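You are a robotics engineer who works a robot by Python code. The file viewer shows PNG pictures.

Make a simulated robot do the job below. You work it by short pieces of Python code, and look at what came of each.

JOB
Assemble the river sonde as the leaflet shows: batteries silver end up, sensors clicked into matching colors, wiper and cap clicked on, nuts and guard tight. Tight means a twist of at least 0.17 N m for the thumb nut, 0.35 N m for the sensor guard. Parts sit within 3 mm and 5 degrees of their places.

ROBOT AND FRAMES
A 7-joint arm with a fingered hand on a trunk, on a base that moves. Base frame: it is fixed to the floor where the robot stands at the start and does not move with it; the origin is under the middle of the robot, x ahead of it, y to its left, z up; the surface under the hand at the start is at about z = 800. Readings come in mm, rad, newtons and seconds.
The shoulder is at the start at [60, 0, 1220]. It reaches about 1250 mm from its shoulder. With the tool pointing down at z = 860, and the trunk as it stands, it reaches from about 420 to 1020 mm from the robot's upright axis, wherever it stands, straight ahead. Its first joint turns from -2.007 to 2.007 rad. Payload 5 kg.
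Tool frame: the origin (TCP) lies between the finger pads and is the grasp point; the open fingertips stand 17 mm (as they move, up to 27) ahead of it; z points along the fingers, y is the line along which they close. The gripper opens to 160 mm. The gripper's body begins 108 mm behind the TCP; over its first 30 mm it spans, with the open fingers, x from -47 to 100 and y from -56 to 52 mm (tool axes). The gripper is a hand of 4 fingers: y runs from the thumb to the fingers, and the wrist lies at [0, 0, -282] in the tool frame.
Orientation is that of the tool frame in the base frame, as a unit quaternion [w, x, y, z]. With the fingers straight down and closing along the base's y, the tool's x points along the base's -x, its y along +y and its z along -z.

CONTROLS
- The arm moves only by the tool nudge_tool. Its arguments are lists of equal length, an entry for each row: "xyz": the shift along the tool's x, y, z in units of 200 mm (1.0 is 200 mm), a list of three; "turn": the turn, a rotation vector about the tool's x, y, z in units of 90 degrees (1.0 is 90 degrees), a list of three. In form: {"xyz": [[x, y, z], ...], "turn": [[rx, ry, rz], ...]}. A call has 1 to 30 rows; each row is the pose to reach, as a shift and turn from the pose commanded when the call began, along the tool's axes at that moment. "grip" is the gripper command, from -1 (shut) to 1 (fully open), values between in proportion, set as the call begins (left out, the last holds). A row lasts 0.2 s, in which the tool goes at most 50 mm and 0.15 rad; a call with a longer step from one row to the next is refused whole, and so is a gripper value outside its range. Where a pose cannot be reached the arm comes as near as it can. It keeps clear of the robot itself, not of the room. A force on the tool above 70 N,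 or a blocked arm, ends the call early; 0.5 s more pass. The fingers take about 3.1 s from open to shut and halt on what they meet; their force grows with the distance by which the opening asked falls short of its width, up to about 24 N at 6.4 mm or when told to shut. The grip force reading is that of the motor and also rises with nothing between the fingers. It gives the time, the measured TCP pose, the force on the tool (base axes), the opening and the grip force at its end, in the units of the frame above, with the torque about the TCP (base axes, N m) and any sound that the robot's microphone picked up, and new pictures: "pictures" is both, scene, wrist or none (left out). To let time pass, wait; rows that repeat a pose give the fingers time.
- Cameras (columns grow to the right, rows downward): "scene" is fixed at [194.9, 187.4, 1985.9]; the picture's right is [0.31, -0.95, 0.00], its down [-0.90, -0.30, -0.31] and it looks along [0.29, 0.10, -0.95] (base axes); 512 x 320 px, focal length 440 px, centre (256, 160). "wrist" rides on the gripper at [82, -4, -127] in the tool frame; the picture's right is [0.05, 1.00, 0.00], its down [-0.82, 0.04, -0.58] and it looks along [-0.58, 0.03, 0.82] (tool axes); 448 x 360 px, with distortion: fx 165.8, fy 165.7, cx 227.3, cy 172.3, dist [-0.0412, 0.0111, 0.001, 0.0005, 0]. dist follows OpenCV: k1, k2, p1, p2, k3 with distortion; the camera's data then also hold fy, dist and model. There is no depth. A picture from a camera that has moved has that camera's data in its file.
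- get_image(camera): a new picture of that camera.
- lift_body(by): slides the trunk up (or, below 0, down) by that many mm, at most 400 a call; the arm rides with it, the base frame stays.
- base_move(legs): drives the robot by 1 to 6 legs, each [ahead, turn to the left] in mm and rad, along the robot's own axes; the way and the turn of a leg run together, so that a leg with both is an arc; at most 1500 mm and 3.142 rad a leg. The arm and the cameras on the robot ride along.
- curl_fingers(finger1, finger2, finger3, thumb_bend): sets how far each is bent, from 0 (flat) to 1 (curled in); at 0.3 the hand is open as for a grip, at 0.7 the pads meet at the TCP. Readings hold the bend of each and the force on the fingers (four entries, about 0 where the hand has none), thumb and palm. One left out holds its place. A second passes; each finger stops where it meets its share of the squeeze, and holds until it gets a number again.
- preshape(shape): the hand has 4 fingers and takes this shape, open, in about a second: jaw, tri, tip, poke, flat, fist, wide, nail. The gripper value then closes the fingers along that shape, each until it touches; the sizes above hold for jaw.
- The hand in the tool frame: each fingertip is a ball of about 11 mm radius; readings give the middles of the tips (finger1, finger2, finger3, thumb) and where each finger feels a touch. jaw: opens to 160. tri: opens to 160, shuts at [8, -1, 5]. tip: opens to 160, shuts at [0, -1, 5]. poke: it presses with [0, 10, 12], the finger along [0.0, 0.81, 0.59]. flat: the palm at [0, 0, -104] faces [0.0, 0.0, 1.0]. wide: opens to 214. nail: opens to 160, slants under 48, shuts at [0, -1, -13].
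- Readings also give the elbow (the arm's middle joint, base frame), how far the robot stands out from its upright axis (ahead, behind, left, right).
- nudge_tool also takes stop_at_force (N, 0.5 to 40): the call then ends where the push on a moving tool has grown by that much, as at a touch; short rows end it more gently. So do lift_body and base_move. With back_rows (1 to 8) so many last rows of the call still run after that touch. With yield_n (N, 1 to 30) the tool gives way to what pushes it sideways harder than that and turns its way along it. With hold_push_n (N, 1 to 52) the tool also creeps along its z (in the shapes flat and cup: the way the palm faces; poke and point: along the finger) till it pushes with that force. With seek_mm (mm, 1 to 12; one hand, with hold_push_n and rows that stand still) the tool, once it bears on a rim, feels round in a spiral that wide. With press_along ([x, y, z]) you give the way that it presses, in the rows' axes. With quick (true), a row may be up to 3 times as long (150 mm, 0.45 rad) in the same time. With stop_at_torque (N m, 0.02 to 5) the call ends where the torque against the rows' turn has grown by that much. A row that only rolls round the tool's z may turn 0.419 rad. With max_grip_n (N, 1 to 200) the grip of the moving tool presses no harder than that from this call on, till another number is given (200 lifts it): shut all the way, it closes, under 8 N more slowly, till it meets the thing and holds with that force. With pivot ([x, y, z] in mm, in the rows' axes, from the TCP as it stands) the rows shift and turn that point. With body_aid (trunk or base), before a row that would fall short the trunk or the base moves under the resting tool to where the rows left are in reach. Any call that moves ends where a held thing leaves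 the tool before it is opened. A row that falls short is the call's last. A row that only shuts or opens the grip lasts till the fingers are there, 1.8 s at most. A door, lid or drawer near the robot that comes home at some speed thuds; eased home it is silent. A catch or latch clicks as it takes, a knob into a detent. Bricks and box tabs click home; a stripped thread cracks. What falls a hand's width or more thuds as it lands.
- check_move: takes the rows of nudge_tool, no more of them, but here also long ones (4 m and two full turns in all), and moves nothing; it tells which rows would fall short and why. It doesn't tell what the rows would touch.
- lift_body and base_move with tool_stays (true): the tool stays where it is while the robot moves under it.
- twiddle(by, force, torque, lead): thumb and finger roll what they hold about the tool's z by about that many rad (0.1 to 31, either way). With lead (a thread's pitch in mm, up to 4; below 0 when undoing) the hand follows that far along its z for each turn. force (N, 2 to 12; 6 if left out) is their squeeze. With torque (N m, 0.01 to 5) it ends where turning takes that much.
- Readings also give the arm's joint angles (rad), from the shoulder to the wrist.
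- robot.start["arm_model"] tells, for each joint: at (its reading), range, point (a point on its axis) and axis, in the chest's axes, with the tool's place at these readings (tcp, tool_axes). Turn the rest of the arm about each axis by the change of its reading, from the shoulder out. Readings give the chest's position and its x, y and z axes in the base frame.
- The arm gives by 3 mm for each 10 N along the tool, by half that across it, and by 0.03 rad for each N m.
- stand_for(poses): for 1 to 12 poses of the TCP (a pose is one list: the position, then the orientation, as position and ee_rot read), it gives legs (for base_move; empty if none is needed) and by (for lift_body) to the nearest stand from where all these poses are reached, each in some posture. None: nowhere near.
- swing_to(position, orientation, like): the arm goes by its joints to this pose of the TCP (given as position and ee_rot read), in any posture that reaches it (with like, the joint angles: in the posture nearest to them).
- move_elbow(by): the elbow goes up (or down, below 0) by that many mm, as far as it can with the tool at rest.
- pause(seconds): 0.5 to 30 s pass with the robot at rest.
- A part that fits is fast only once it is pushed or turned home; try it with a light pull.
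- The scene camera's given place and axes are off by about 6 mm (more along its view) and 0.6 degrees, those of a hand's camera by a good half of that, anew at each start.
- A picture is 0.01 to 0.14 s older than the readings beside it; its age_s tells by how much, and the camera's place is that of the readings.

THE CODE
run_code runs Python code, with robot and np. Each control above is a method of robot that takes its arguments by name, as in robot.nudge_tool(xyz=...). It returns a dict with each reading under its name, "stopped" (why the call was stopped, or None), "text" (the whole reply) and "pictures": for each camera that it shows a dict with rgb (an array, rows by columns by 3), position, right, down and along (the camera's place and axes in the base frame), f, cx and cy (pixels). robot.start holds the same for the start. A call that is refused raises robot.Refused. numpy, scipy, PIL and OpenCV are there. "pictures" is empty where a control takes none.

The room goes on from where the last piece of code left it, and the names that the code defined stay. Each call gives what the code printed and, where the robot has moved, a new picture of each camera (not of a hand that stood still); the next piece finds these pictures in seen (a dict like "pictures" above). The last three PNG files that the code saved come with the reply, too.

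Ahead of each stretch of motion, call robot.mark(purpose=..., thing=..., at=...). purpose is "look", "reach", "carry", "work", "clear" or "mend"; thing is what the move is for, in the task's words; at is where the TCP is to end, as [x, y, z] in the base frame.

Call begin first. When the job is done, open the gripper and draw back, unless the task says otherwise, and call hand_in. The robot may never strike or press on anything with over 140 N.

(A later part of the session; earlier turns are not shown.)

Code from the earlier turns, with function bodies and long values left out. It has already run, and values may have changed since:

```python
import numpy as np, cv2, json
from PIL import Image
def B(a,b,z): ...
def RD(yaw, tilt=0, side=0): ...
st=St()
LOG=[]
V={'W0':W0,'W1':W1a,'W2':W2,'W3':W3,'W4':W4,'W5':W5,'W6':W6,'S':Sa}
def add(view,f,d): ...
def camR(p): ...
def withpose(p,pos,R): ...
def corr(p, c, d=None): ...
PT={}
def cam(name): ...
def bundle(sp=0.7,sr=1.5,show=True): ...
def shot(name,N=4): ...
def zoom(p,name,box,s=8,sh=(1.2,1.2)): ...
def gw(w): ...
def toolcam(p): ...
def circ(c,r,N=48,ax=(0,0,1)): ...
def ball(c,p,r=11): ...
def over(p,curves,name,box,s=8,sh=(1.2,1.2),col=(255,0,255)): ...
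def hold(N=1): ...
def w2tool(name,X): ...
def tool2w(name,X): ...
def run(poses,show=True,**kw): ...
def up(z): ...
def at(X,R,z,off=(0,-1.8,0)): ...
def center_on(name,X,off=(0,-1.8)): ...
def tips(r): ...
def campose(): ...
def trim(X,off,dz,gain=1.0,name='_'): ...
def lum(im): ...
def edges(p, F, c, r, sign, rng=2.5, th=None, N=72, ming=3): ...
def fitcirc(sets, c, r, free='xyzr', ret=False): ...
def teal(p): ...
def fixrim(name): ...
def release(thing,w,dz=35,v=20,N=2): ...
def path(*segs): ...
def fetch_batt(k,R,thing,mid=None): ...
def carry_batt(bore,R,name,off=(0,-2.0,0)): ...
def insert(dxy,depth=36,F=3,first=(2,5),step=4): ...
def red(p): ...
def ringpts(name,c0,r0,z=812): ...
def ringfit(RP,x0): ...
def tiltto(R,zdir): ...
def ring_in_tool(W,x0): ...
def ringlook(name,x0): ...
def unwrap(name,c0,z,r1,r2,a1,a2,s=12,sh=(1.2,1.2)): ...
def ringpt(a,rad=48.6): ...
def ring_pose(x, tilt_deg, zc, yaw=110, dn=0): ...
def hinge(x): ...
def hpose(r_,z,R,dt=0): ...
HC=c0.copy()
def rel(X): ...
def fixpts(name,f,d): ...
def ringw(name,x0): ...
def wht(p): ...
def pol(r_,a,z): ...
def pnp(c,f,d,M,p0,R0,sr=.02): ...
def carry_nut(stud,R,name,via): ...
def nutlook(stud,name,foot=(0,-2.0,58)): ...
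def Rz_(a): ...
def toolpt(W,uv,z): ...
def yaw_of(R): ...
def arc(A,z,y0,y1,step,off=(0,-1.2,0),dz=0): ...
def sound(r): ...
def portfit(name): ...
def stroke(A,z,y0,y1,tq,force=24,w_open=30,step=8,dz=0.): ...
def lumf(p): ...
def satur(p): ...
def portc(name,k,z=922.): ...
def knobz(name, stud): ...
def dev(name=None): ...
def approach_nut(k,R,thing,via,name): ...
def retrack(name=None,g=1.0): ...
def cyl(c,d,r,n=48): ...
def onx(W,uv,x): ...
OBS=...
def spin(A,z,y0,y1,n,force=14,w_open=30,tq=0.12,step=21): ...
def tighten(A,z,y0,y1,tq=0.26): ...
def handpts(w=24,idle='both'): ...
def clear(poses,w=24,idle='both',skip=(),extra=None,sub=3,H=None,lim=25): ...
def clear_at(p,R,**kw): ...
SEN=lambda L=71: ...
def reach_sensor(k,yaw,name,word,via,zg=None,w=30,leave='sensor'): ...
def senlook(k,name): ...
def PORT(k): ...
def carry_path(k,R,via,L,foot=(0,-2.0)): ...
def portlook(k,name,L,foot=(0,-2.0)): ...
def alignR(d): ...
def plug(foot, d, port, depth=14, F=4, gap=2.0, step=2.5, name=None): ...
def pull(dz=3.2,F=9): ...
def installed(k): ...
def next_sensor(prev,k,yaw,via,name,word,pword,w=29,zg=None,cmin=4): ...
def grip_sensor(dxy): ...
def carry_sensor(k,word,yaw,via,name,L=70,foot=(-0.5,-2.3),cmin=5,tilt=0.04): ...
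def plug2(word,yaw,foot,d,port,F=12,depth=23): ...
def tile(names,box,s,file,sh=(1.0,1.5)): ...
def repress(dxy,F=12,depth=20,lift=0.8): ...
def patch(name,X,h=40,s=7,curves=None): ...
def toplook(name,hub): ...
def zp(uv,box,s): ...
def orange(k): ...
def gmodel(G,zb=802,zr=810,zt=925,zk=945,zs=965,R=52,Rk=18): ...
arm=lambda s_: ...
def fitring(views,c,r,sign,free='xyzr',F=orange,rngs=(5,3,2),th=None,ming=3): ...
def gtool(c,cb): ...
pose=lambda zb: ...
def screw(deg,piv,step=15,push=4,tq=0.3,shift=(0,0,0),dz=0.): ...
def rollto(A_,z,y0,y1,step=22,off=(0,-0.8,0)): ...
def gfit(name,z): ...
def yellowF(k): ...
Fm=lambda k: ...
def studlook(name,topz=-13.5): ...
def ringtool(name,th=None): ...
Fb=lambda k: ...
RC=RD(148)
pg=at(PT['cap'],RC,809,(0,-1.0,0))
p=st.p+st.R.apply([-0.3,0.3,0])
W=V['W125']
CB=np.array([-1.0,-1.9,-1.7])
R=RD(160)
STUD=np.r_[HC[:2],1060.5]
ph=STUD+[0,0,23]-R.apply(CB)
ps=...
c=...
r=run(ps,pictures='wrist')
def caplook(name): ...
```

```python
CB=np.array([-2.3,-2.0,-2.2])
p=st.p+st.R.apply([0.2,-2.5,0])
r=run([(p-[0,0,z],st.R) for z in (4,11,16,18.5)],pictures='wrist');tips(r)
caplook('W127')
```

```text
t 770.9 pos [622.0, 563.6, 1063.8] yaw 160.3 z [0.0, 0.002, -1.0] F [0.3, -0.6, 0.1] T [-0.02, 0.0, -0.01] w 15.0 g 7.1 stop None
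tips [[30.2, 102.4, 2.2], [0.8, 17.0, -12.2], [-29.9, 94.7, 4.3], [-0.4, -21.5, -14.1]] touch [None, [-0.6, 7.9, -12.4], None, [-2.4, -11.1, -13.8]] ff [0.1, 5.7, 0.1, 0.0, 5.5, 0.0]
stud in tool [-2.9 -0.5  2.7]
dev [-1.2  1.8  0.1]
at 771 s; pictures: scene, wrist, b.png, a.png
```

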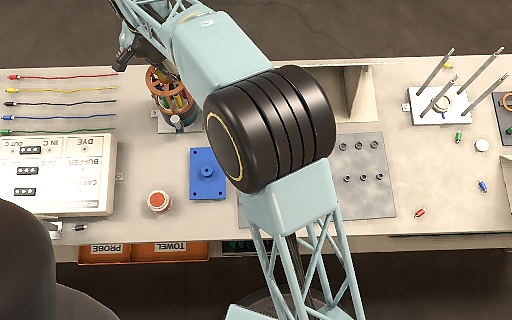

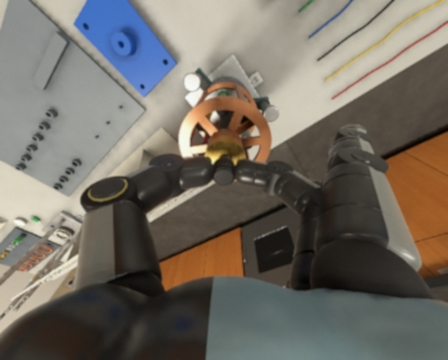

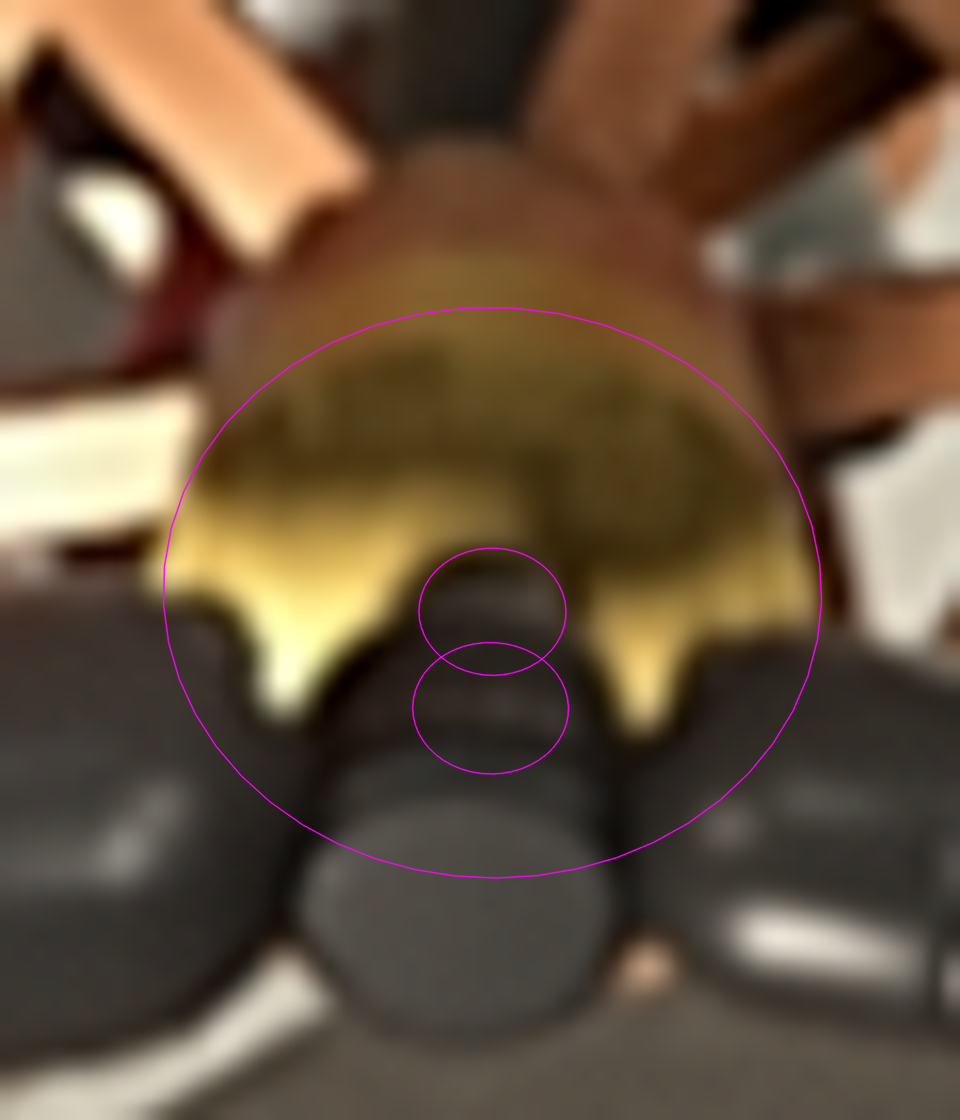

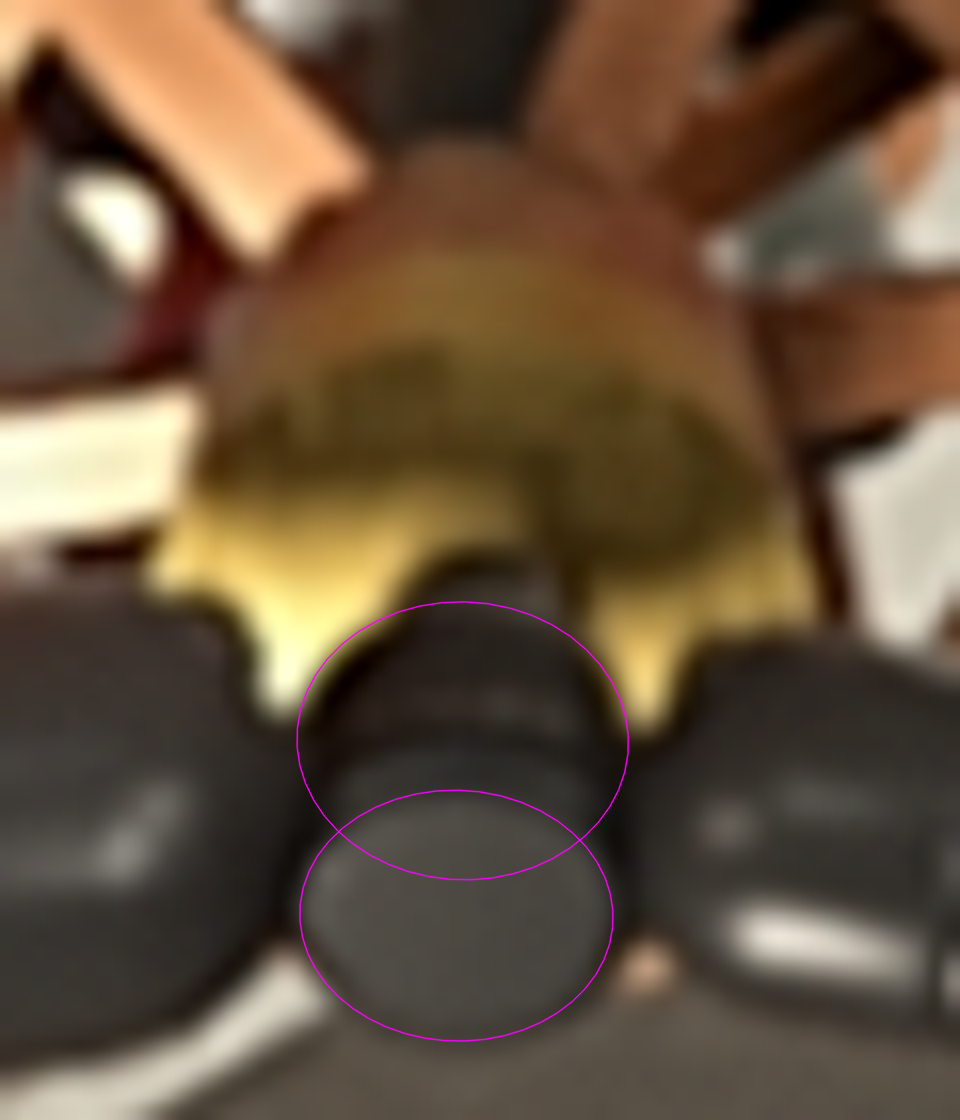

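```python
p=st.p+st.R.apply([-0.6,1.0,0]);R=st.R
robot.mark(purpose='work',thing='cap',at=[float(p[0]),float(p[1]),1048.0])
zs=[1061.5,1059.5,1058,1056.5,1055,1053,1051,1049.5,1048,1046.5,1045]
r=run([(np.r_[p[:2],z],R) for z in zs],stop_at_force=7,max_grip_n=12)
tips(r);print(sound(r));print(r['text'])
```

```text
t 773.9 pos [623.7, 564.9, 1047.0] yaw 160.3 z [0.0, 0.002, -1.0] F [-0.4, -0.5, 2.4] T [0.0, -0.01, 0.0] w 14.4 g 12.1 stop stopped in row 11: the force on the tool changed by as much as was asked; the commanded pose now lies on the row's line, as far along as the tool got
tips [[30.9, 106.0, -0.6], [-0.2, 15.8, -12.7], [-30.2, 95.3, 5.4], [-0.3, -21.3, -15.1]] touch [None, [-1.9, 8.6, -12.6], None, [-2.0, -10.9, -14.3]] ff [0.0, 10.3, 0.0, 0.1, 11.0, 0.0]
[]
time_s: 773.9
position: [623.7, 564.9, 1047.0]
ee_rot: [0.0, 0.171, 0.985, 0.001]
ft_force: [-0.4, -0.5, 2.4]
wrist_torque: [0.0, -0.01, 0.0]
gripper_width: 14.4
grasp_force: 12.1
shape: nail
bend: [0.17, 0.72, 0.27, 0.56]
finger forces: [0.0, 10.3, 0.0, 0.1, 11.0, 0.0]
fingertips: [[30.9, 106.0, -0.6], [-0.2, 15.8, -12.7], [-30.2, 95.3, 5.4], [-0.3, -21.3, -15.1]]
touch: [-, [-1.9, 8.6, -12.6], -, [-2.0, -10.9, -14.3]]
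joint angles: [-0.609, 0.813, 0.29, 1.346, -0.246, 1.016, -0.281]
elbow: [370.5, 234.8, 1534.3]
joints allow a turn about the tool's z of: [4.014, -3.142]
trunk travel left (down, up): [-578.0, 412.0]
robot x, y, heading: [-0.3, 2.1, 0.003]
stands out: [701.0, 310.0, 690.0, 350.0]
chest position: [-0.3, 0.3, 1223.6]
chest axes: [[1.0, 0.0026, 0.0], [-0.0026, 1.0, -0.0002], [0.0, 0.0002, 1.0]]
stops so far: 1, the hardest at 112 N
stopped in row 11: the force on the tool changed by as much as was asked; the commanded pose now lies on the row's line, as far along as the tool got
at 774 s; pictures: scene, wrist
```

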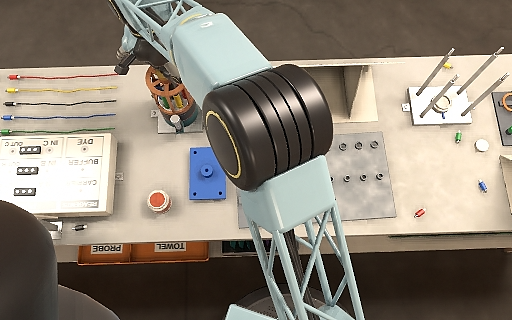

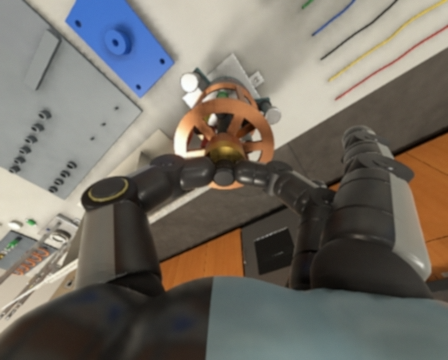

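```python
caplook('W128')
tile(['W127','W128'],(195,120,255,190),10,'c.png')
```

```text
stud in tool [ -1.7  -1.1 -12.8]
dev [-0.7  1.7  0.5]
at 774 s; pictures: b.png, a.png, c.png
```

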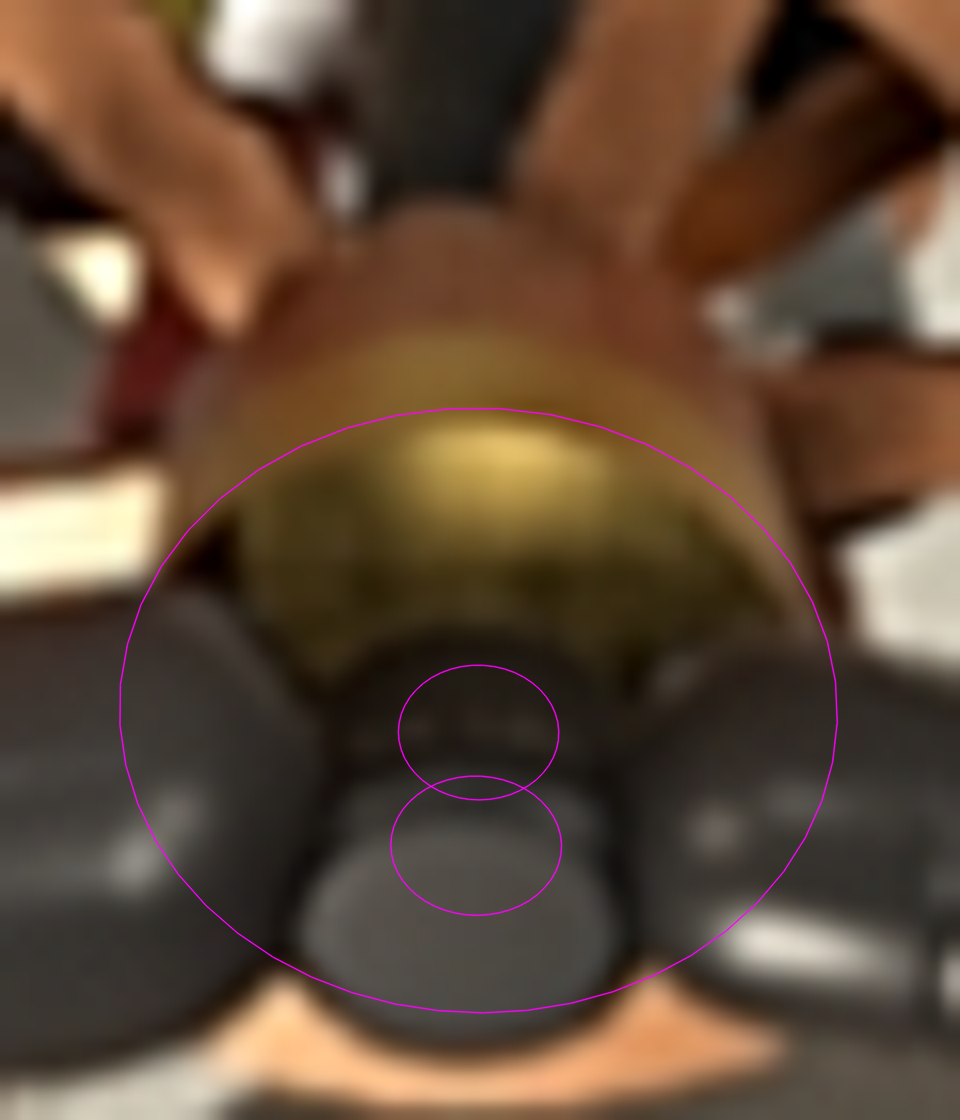

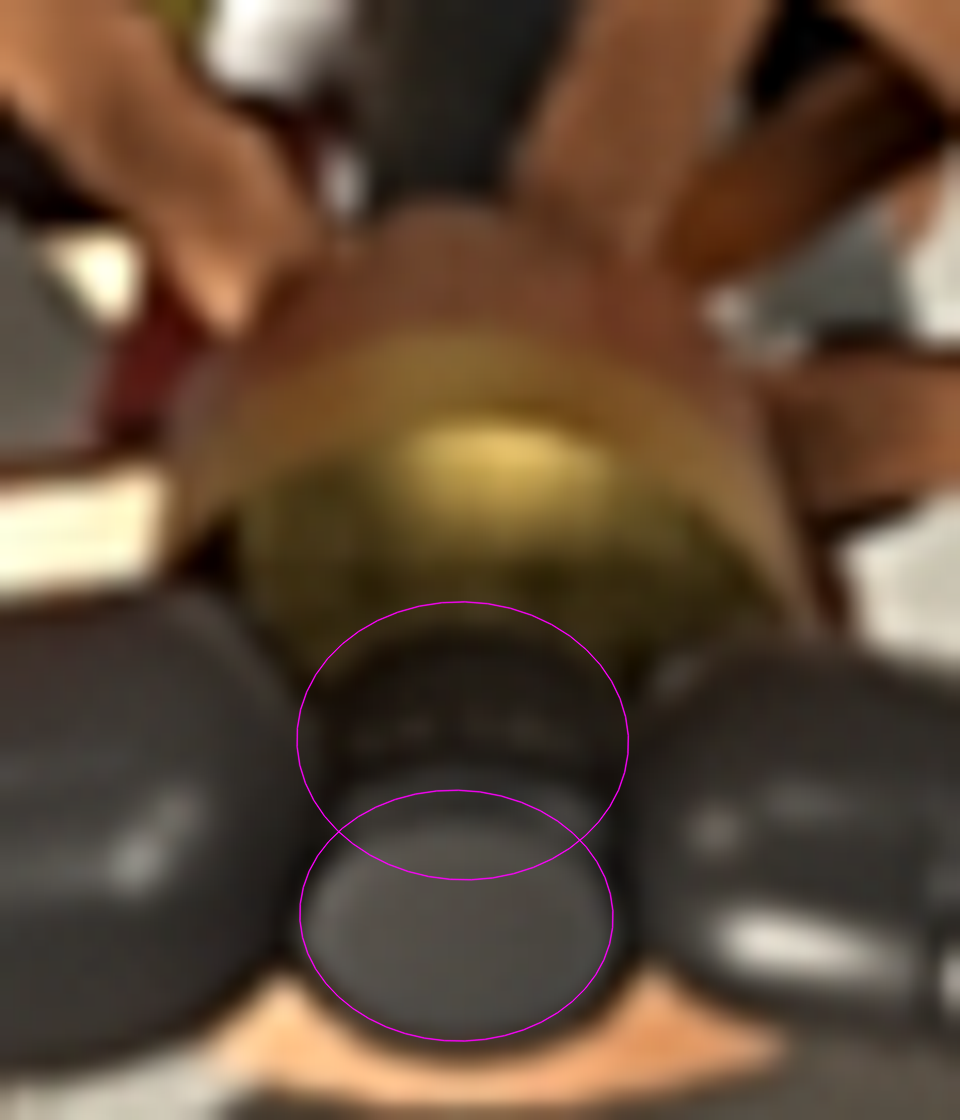

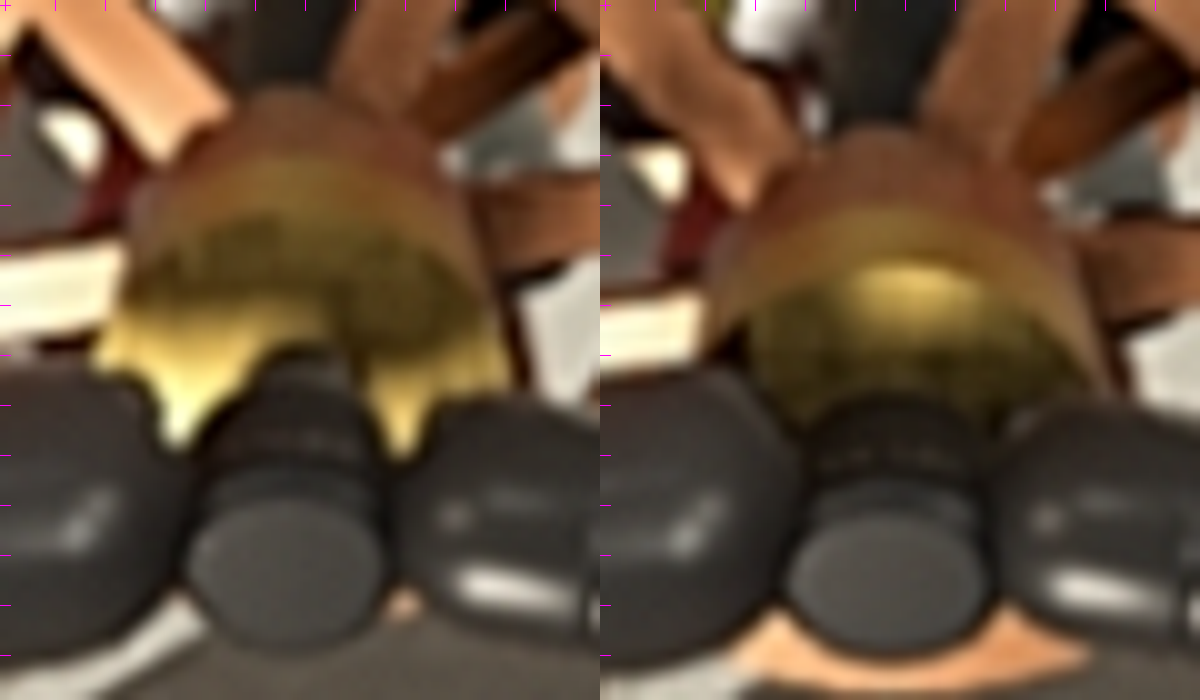

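```python
p=st.p.copy();R=st.R
robot.mark(purpose='work',thing='cap',at=[float(p[0]),float(p[1]),1045.0])
r=run([(p-[0,0,z],R) for z in [0.3,1.2,2.2,3.2,4.2,5.2,6.2]],stop_at_force=11,max_grip_n=18)
tips(r);print(sound(r))
caplook('W129')
```

```text
t 776.2 pos [623.5, 564.9, 1046.5] yaw 160.3 z [0.0, 0.002, -1.0] F [0.4, -1.5, 4.4] T [0.04, -0.04, 0.04] w 13.8 g 18.4 stop stopped in row 7: the force on the tool changed by as much as was asked; the commanded pose now lies on the row's line, as far along as the tool got
tips [[29.8, 95.7, 4.2], [-0.2, 15.8, -12.7], [-30.2, 95.3, 5.4], [-0.1, -20.0, -14.9]] touch [None, [-1.2, 7.2, -13.8], None, [-1.9, -11.3, -14.9]] ff [0.0, 15.7, 0.0, 0.0, 16.2, 0.0]
[]
stud in tool [ -2.   -1.  -13.3]
dev [-0.9  1.7  0.5]
at 776 s; pictures: scene, wrist, b.png, a.png
```

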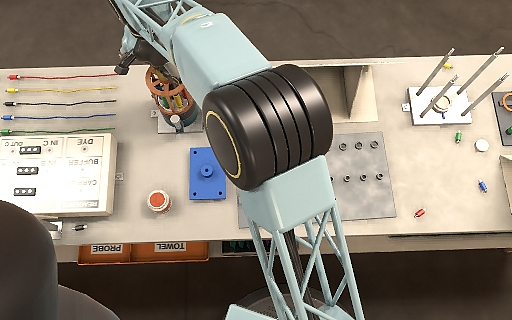

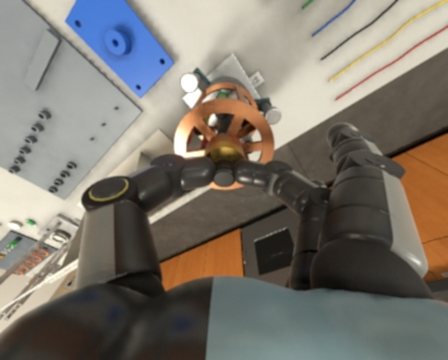

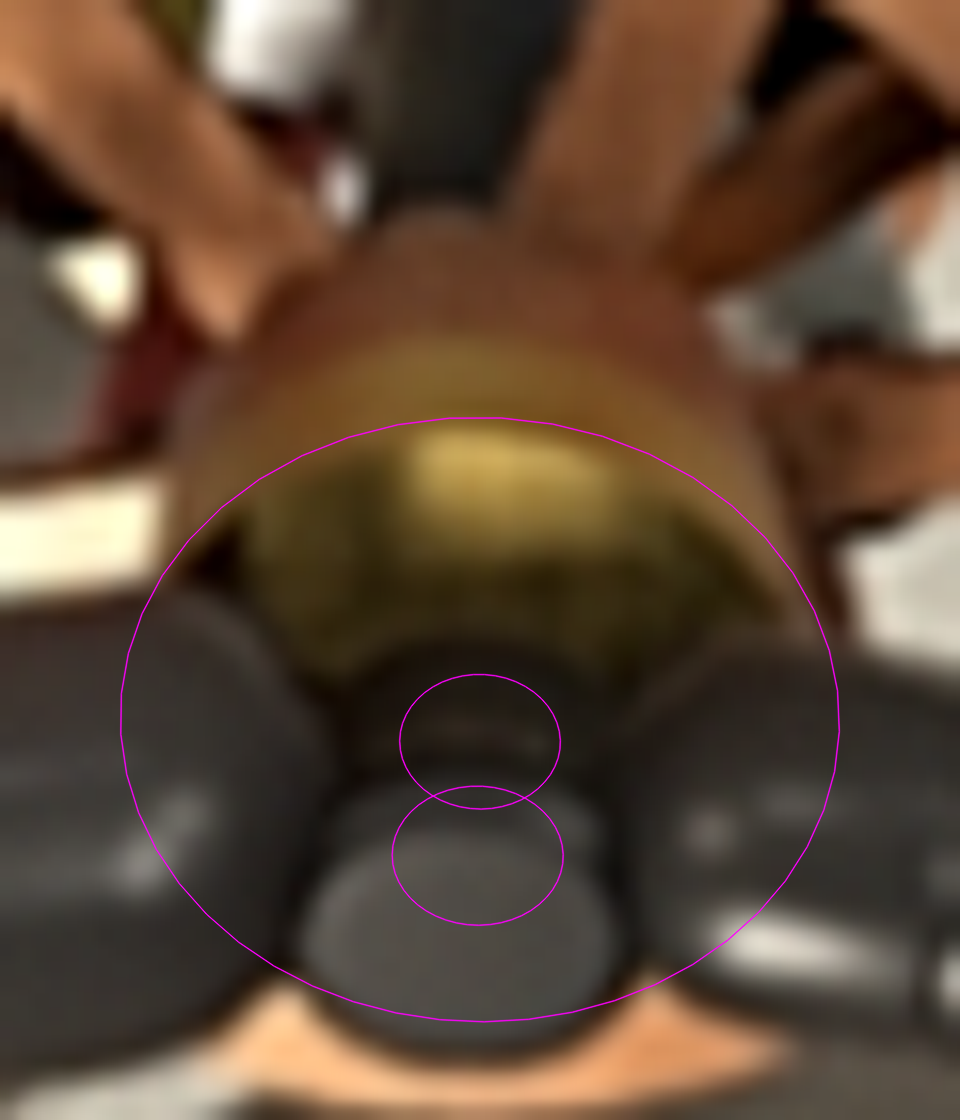

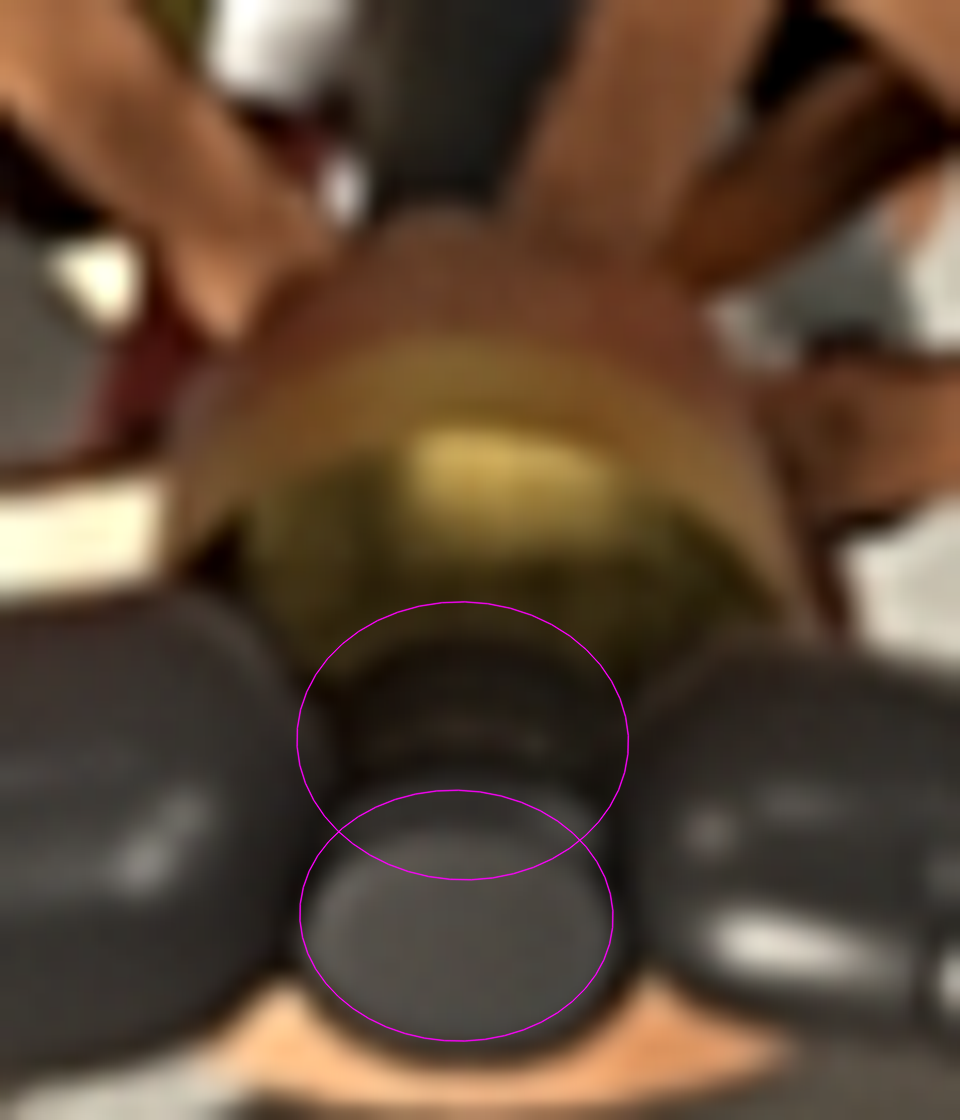

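```python
for i,r in enumerate(LOG):
    s=sound(r)
    if s: print(i,r['time_s'],r['position'],r['ft_force'],r['grasp_force'],(r['stopped'] or '')[:20],s)
print(LOG[-1]['text'])
print(list(V.keys()))
import os;print(sorted(os.listdir('.')))
```

```text
217 539.5 [605.0, 538.7, 976.9] [-4.2, -0.3, 3.1] 23.4 stopped in row 6: th ['heard: snap']
223 557.8 [636.8, 532.7, 977.4] [0.5, 1.1, 2.7] 24.0 stopped in row 12: t ['heard: snap']
229 574.9 [657.7, 556.9, 976.7] [-0.1, 0.2, 2.0] 24.2 stopped in row 12: t ['heard: snap']
236 592.0 [646.3, 587.3, 976.4] [-1.7, -2.8, 11.1] 24.0  ['heard: snap']
246 613.4 [614.9, 591.9, 976.8] [0.0, -3.5, 3.5] 23.7 stopped in row 12: t ['heard: snap']
254 632.3 [593.1, 567.6, 987.5] [0.5, -1.7, 3.2] 20.2 stopped in row 7: th ['heard: snap']
264 653.9 [626.3, 564.0, 1009.0] [0.4, -0.9, 3.4] 18.0 stopped in row 12: t ['heard: snap']
time_s: 776.2
position: [623.5, 564.9, 1046.5]
ee_rot: [0.0, 0.171, 0.985, 0.001]
ft_force: [0.4, -1.5, 4.4]
wrist_torque: [0.04, -0.04, 0.04]
gripper_width: 13.8
grasp_force: 18.4
shape: nail
bend: [0.26, 0.73, 0.27, 0.56]
finger forces: [0.0, 15.7, 0.0, 0.0, 16.2, 0.0]
fingertips: [[29.8, 95.7, 4.2], [-0.2, 15.8, -12.7], [-30.2, 95.3, 5.4], [-0.1, -20.0, -14.9]]
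touch: [-, [-1.2, 7.2, -13.8], -, [-1.9, -11.3, -14.9]]
joint angles: [-0.609, 0.813, 0.29, 1.347, -0.246, 1.016, -0.279]
elbow: [370.5, 234.8, 1534.3]
joints allow a turn about the tool's z of: [4.014, -3.142]
trunk travel left (down, up): [-578.0, 412.0]
robot x, y, heading: [-0.3, 2.1, 0.005]
stands out: [701.0, 310.0, 679.0, 350.0]
chest position: [-0.3, 0.2, 1223.6]
chest axes: [[1.0, 0.0026, 0.0], [-0.0026, 1.0, -0.0001], [0.0, 0.0001, 1.0]]
stops so far: 1, the hardest at 112 N
stopped in row 7: the force on the tool changed by as much as was asked; the commanded pose now lies on the row's line, as far along as the tool got
['W0', 'W1', 'W2', 'W3', 'W4', 'W5', 'W6', 'S', 'W7', 'W8', 'W9', 'W10', 'W11', 'W12', 'W13', 'W14', '_', 'W15', 'W16', 'W17', 'S0', 'W18', 'W19', 'W20', 'W21', 'W22', 'W23', 'W24', 'W25', 'W26', 'W27', 'W28', 'W29', 'W30', 'W31', 'W32', 'W33', 'W34', 'W35', 'W36', 'W37', 'W38', 'W39', 'W40', 'W41', 'W42', 'W43', 'W44', 'W45', 'W46', 'W47', 'W48', 'W49', 'W50', 'W51', 'W52', 'W53', 'W54', 'W55', 'W56', 'W57', 'W58', 'W59', 'W60', 'W61', 'W62', 'W63', 'W64', 'W65', 'W66', 'W67', 'W68', 'W69', 'W70', 'W71', 'W72', 'W73', 'W74', 'W75', 'W76', 'W77', 'W78', 'W79', 'W80', 'W81', 'W82', 'W83', 'W84', 'W85', 'W86', 'W87', 'W88', 'W89', 'W90', 'W91', 'W92', 'W93', 'W94', 'W95', 'W96', 'W97', 'W98', 'W99', 'W100', 'W101', 'W102', 'W103', 'W104', 'W105', 'W106', 'W107', 'W108', 'W109', 'W110', 'W111', 'W112', 'W113', 'W114', 'W115', 'W116', 'W117', 'W118', 'W119', 'W120', 'W121', 'W122', 'W123', 'W124', 'W125', 'W126', 'W127', 'W128', 'W129']
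['.link', '.mark', '.new', '.shown', 'W48.png', 'W49.png', 'W50.png', 'a.png', 'b.png', 'c.png', 'l.png', 'l0.png', 'now.json', 'pics', 'printed.txt', 's.png', 's1.png', 's2.png', 'w.png', 'w1.png', 'w2.png', 'w5.png', 'w6.png', 'w7.png', 'w8.png']
at 776 s; pictures: none, as the robot has not moved
```

View l.png

```text
The path l.png is not an absolute path, it should start with `/`. Maybe you meant /l.png?
```

```python
Image.open('l.png').save('a.png');Image.open('l0.png').save('b.png')
print(Image.open('l.png').size,Image.open('l0.png').size)
```

```text
(1040, 1280) (1540, 770)
at 776 s; pictures: a.png, b.png
```

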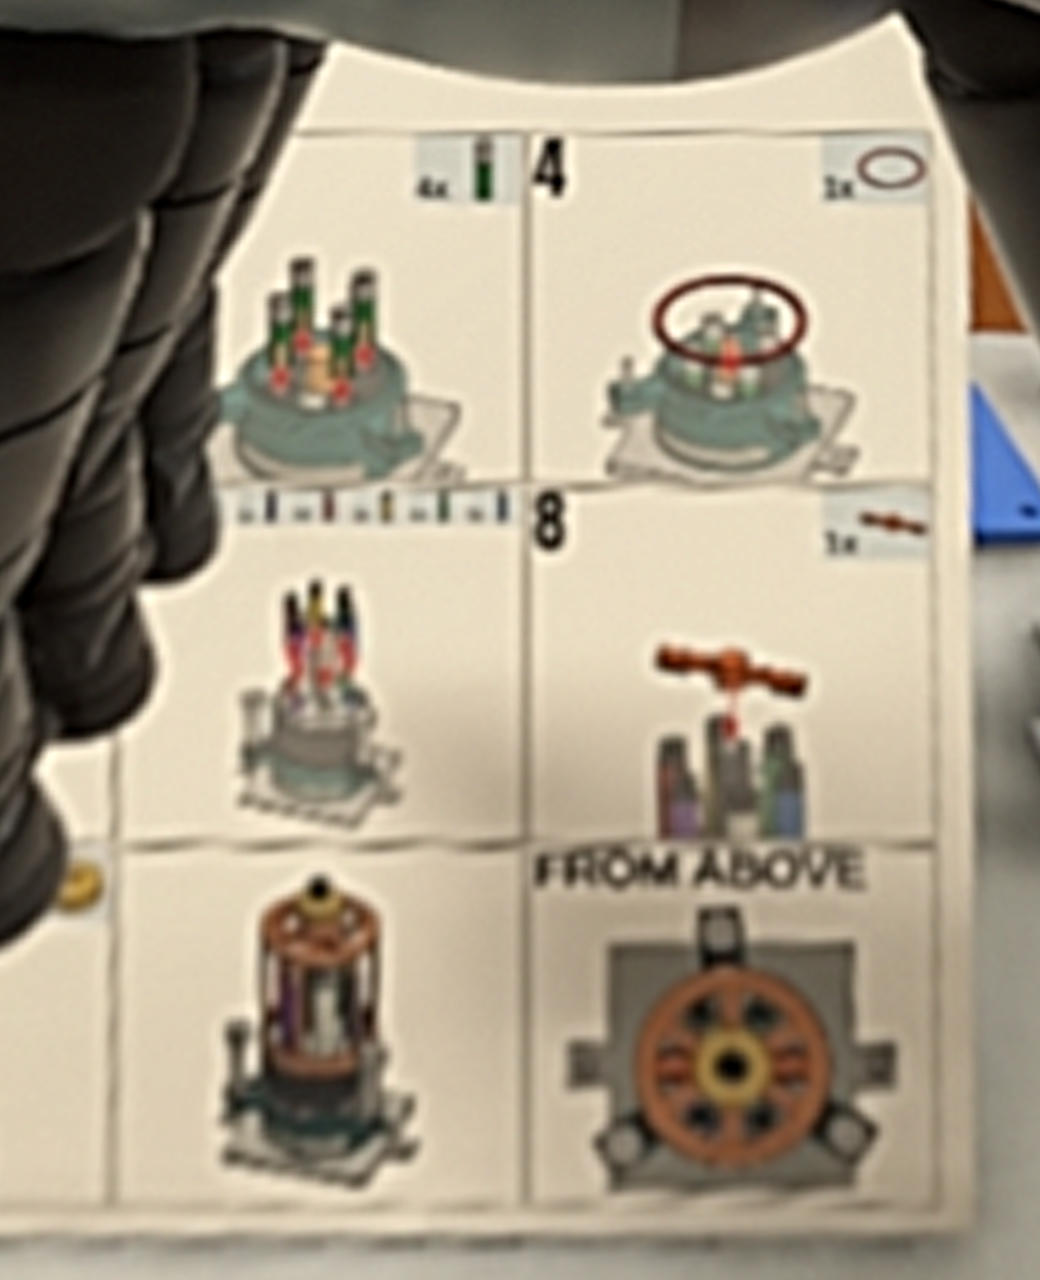

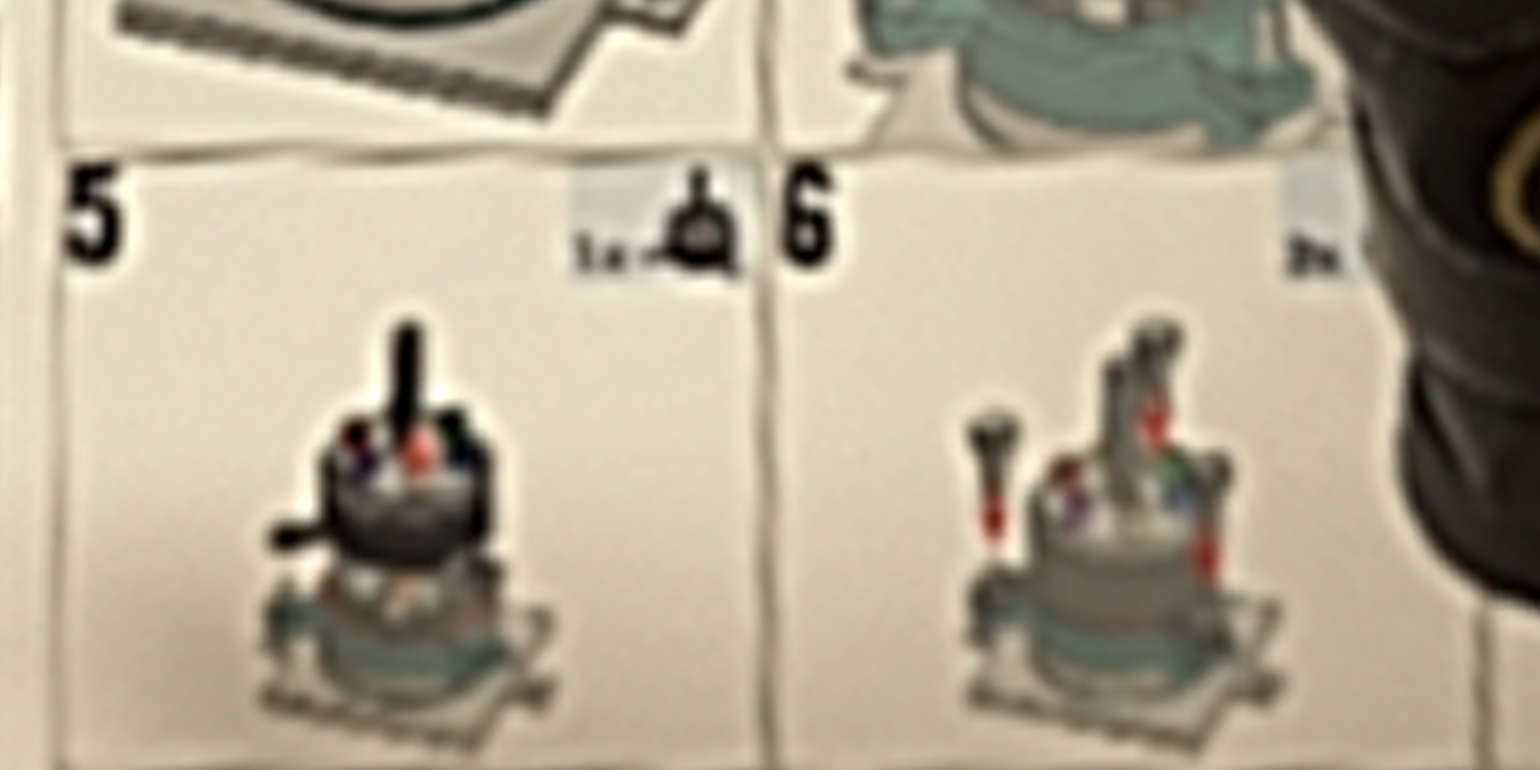

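```python
p=st.p.copy();R=st.R
robot.mark(purpose='work',thing='cap',at=[float(p[0]),float(p[1]),1044.5])
r=run([(p-[0,0,z],R) for z in [0.3,1.5,3,4.2,5.4,6.6,7.8,9]],stop_at_force=16,max_grip_n=24)
tips(r);print(sound(r))
caplook('W130')
```

```text
t 778.0 pos [623.9, 563.5, 1045.3] yaw 160.3 z [0.005, 0.003, -1.0] F [-2.4, 0.3, 16.3] T [-0.03, 0.0, -0.02] w 14.8 g 23.9 stop None
tips [[30.0, 95.0, 5.4], [0.2, 14.6, -13.9], [-30.2, 95.3, 5.4], [-1.0, -20.3, -16.1]] touch [None, [-0.2, 10.0, -12.3], None, [-2.0, -11.6, -13.3]] ff [0.0, 29.7, 0.1, 0.0, 30.4, 0.0]
[]
stud in tool [ -2.7  -1.  -13.9]
dev [-1.2  1.4  8.7]
at 778 s; pictures: scene, wrist, b.png, a.png
```

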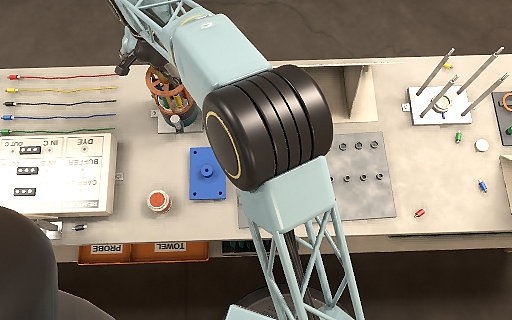

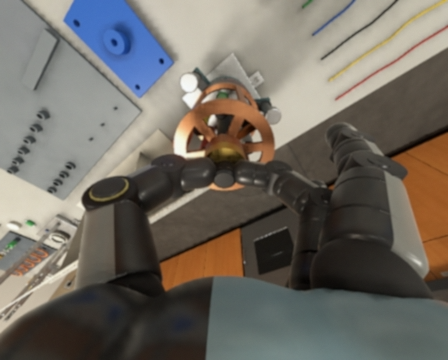

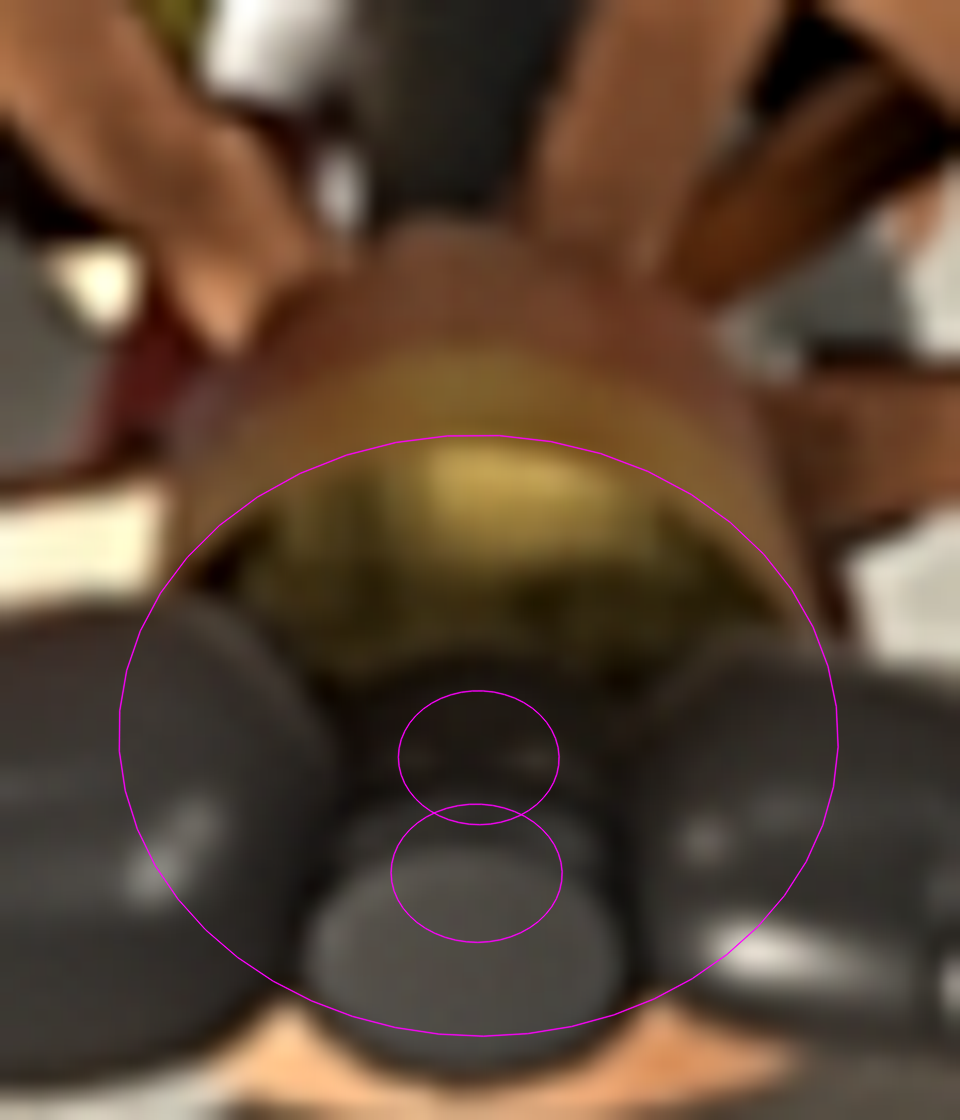

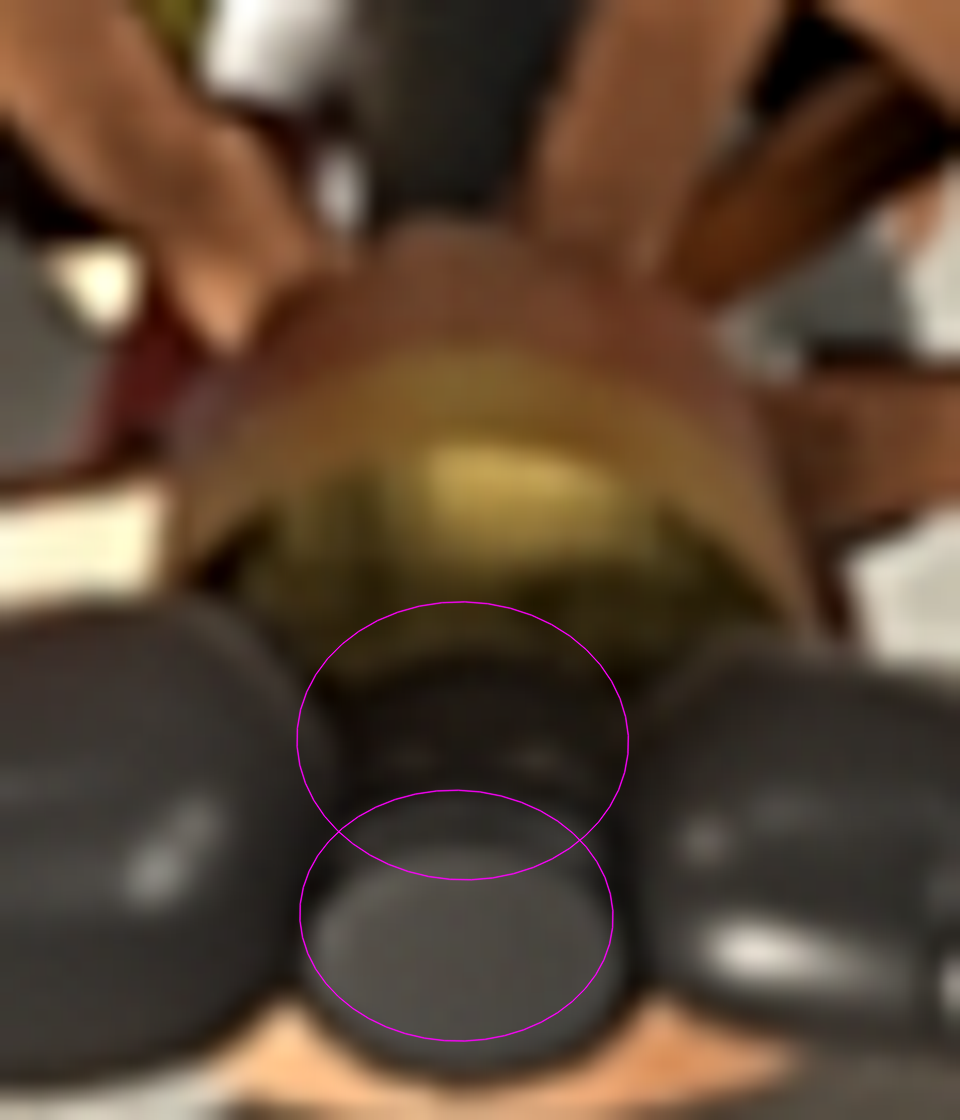

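```python
p=st.p.copy();R=st.R
robot.mark(purpose='work',thing='cap',at=[float(p[0]),float(p[1]),1062.0])
r=run([(up(1043),R),(up(1046.5),R),(up(1047.5),R)],grip=gw(25),max_grip_n=12);tips(r)
r=run([(up(1055),R),(up(1066),R),(up(1071.5),R)]);tips(r)
caplook('W131')
```

```text
t 779.1 pos [623.2, 563.1, 1047.8] yaw 160.2 z [0.0, 0.002, -1.0] F [-0.5, -0.2, -0.5] T [-0.07, -0.01, 0.04] w 21.7 g 0.1 stop None
tips [[30.0, 95.0, 5.4], [-0.1, 18.8, -13.5], [-30.2, 95.3, 5.4], [0.5, -24.3, -15.1]] touch None ff [0.1, 0.0, 0.0, 0.0, 0.0, 0.0]
t 780.2 pos [624.6, 563.7, 1070.7] yaw 160.2 z [0.0, 0.002, -1.0] F [0.0, -0.4, 0.3] T [-0.01, 0.0, 0.01] w 25.0 g 0.0 stop None
tips [[30.0, 119.8, -11.0], [-0.3, 23.4, -12.2], [-29.8, 122.6, -12.2], [-0.6, -24.9, -13.8]] touch None ff [0.0, 0.0, 0.0, 0.0, 0.0, 0.0]
stud in tool [-1.1 -2.2 10.9]
dev [ 0.3  1.8 -0.3]
at 780 s; pictures: scene, wrist, b.png, a.png
```

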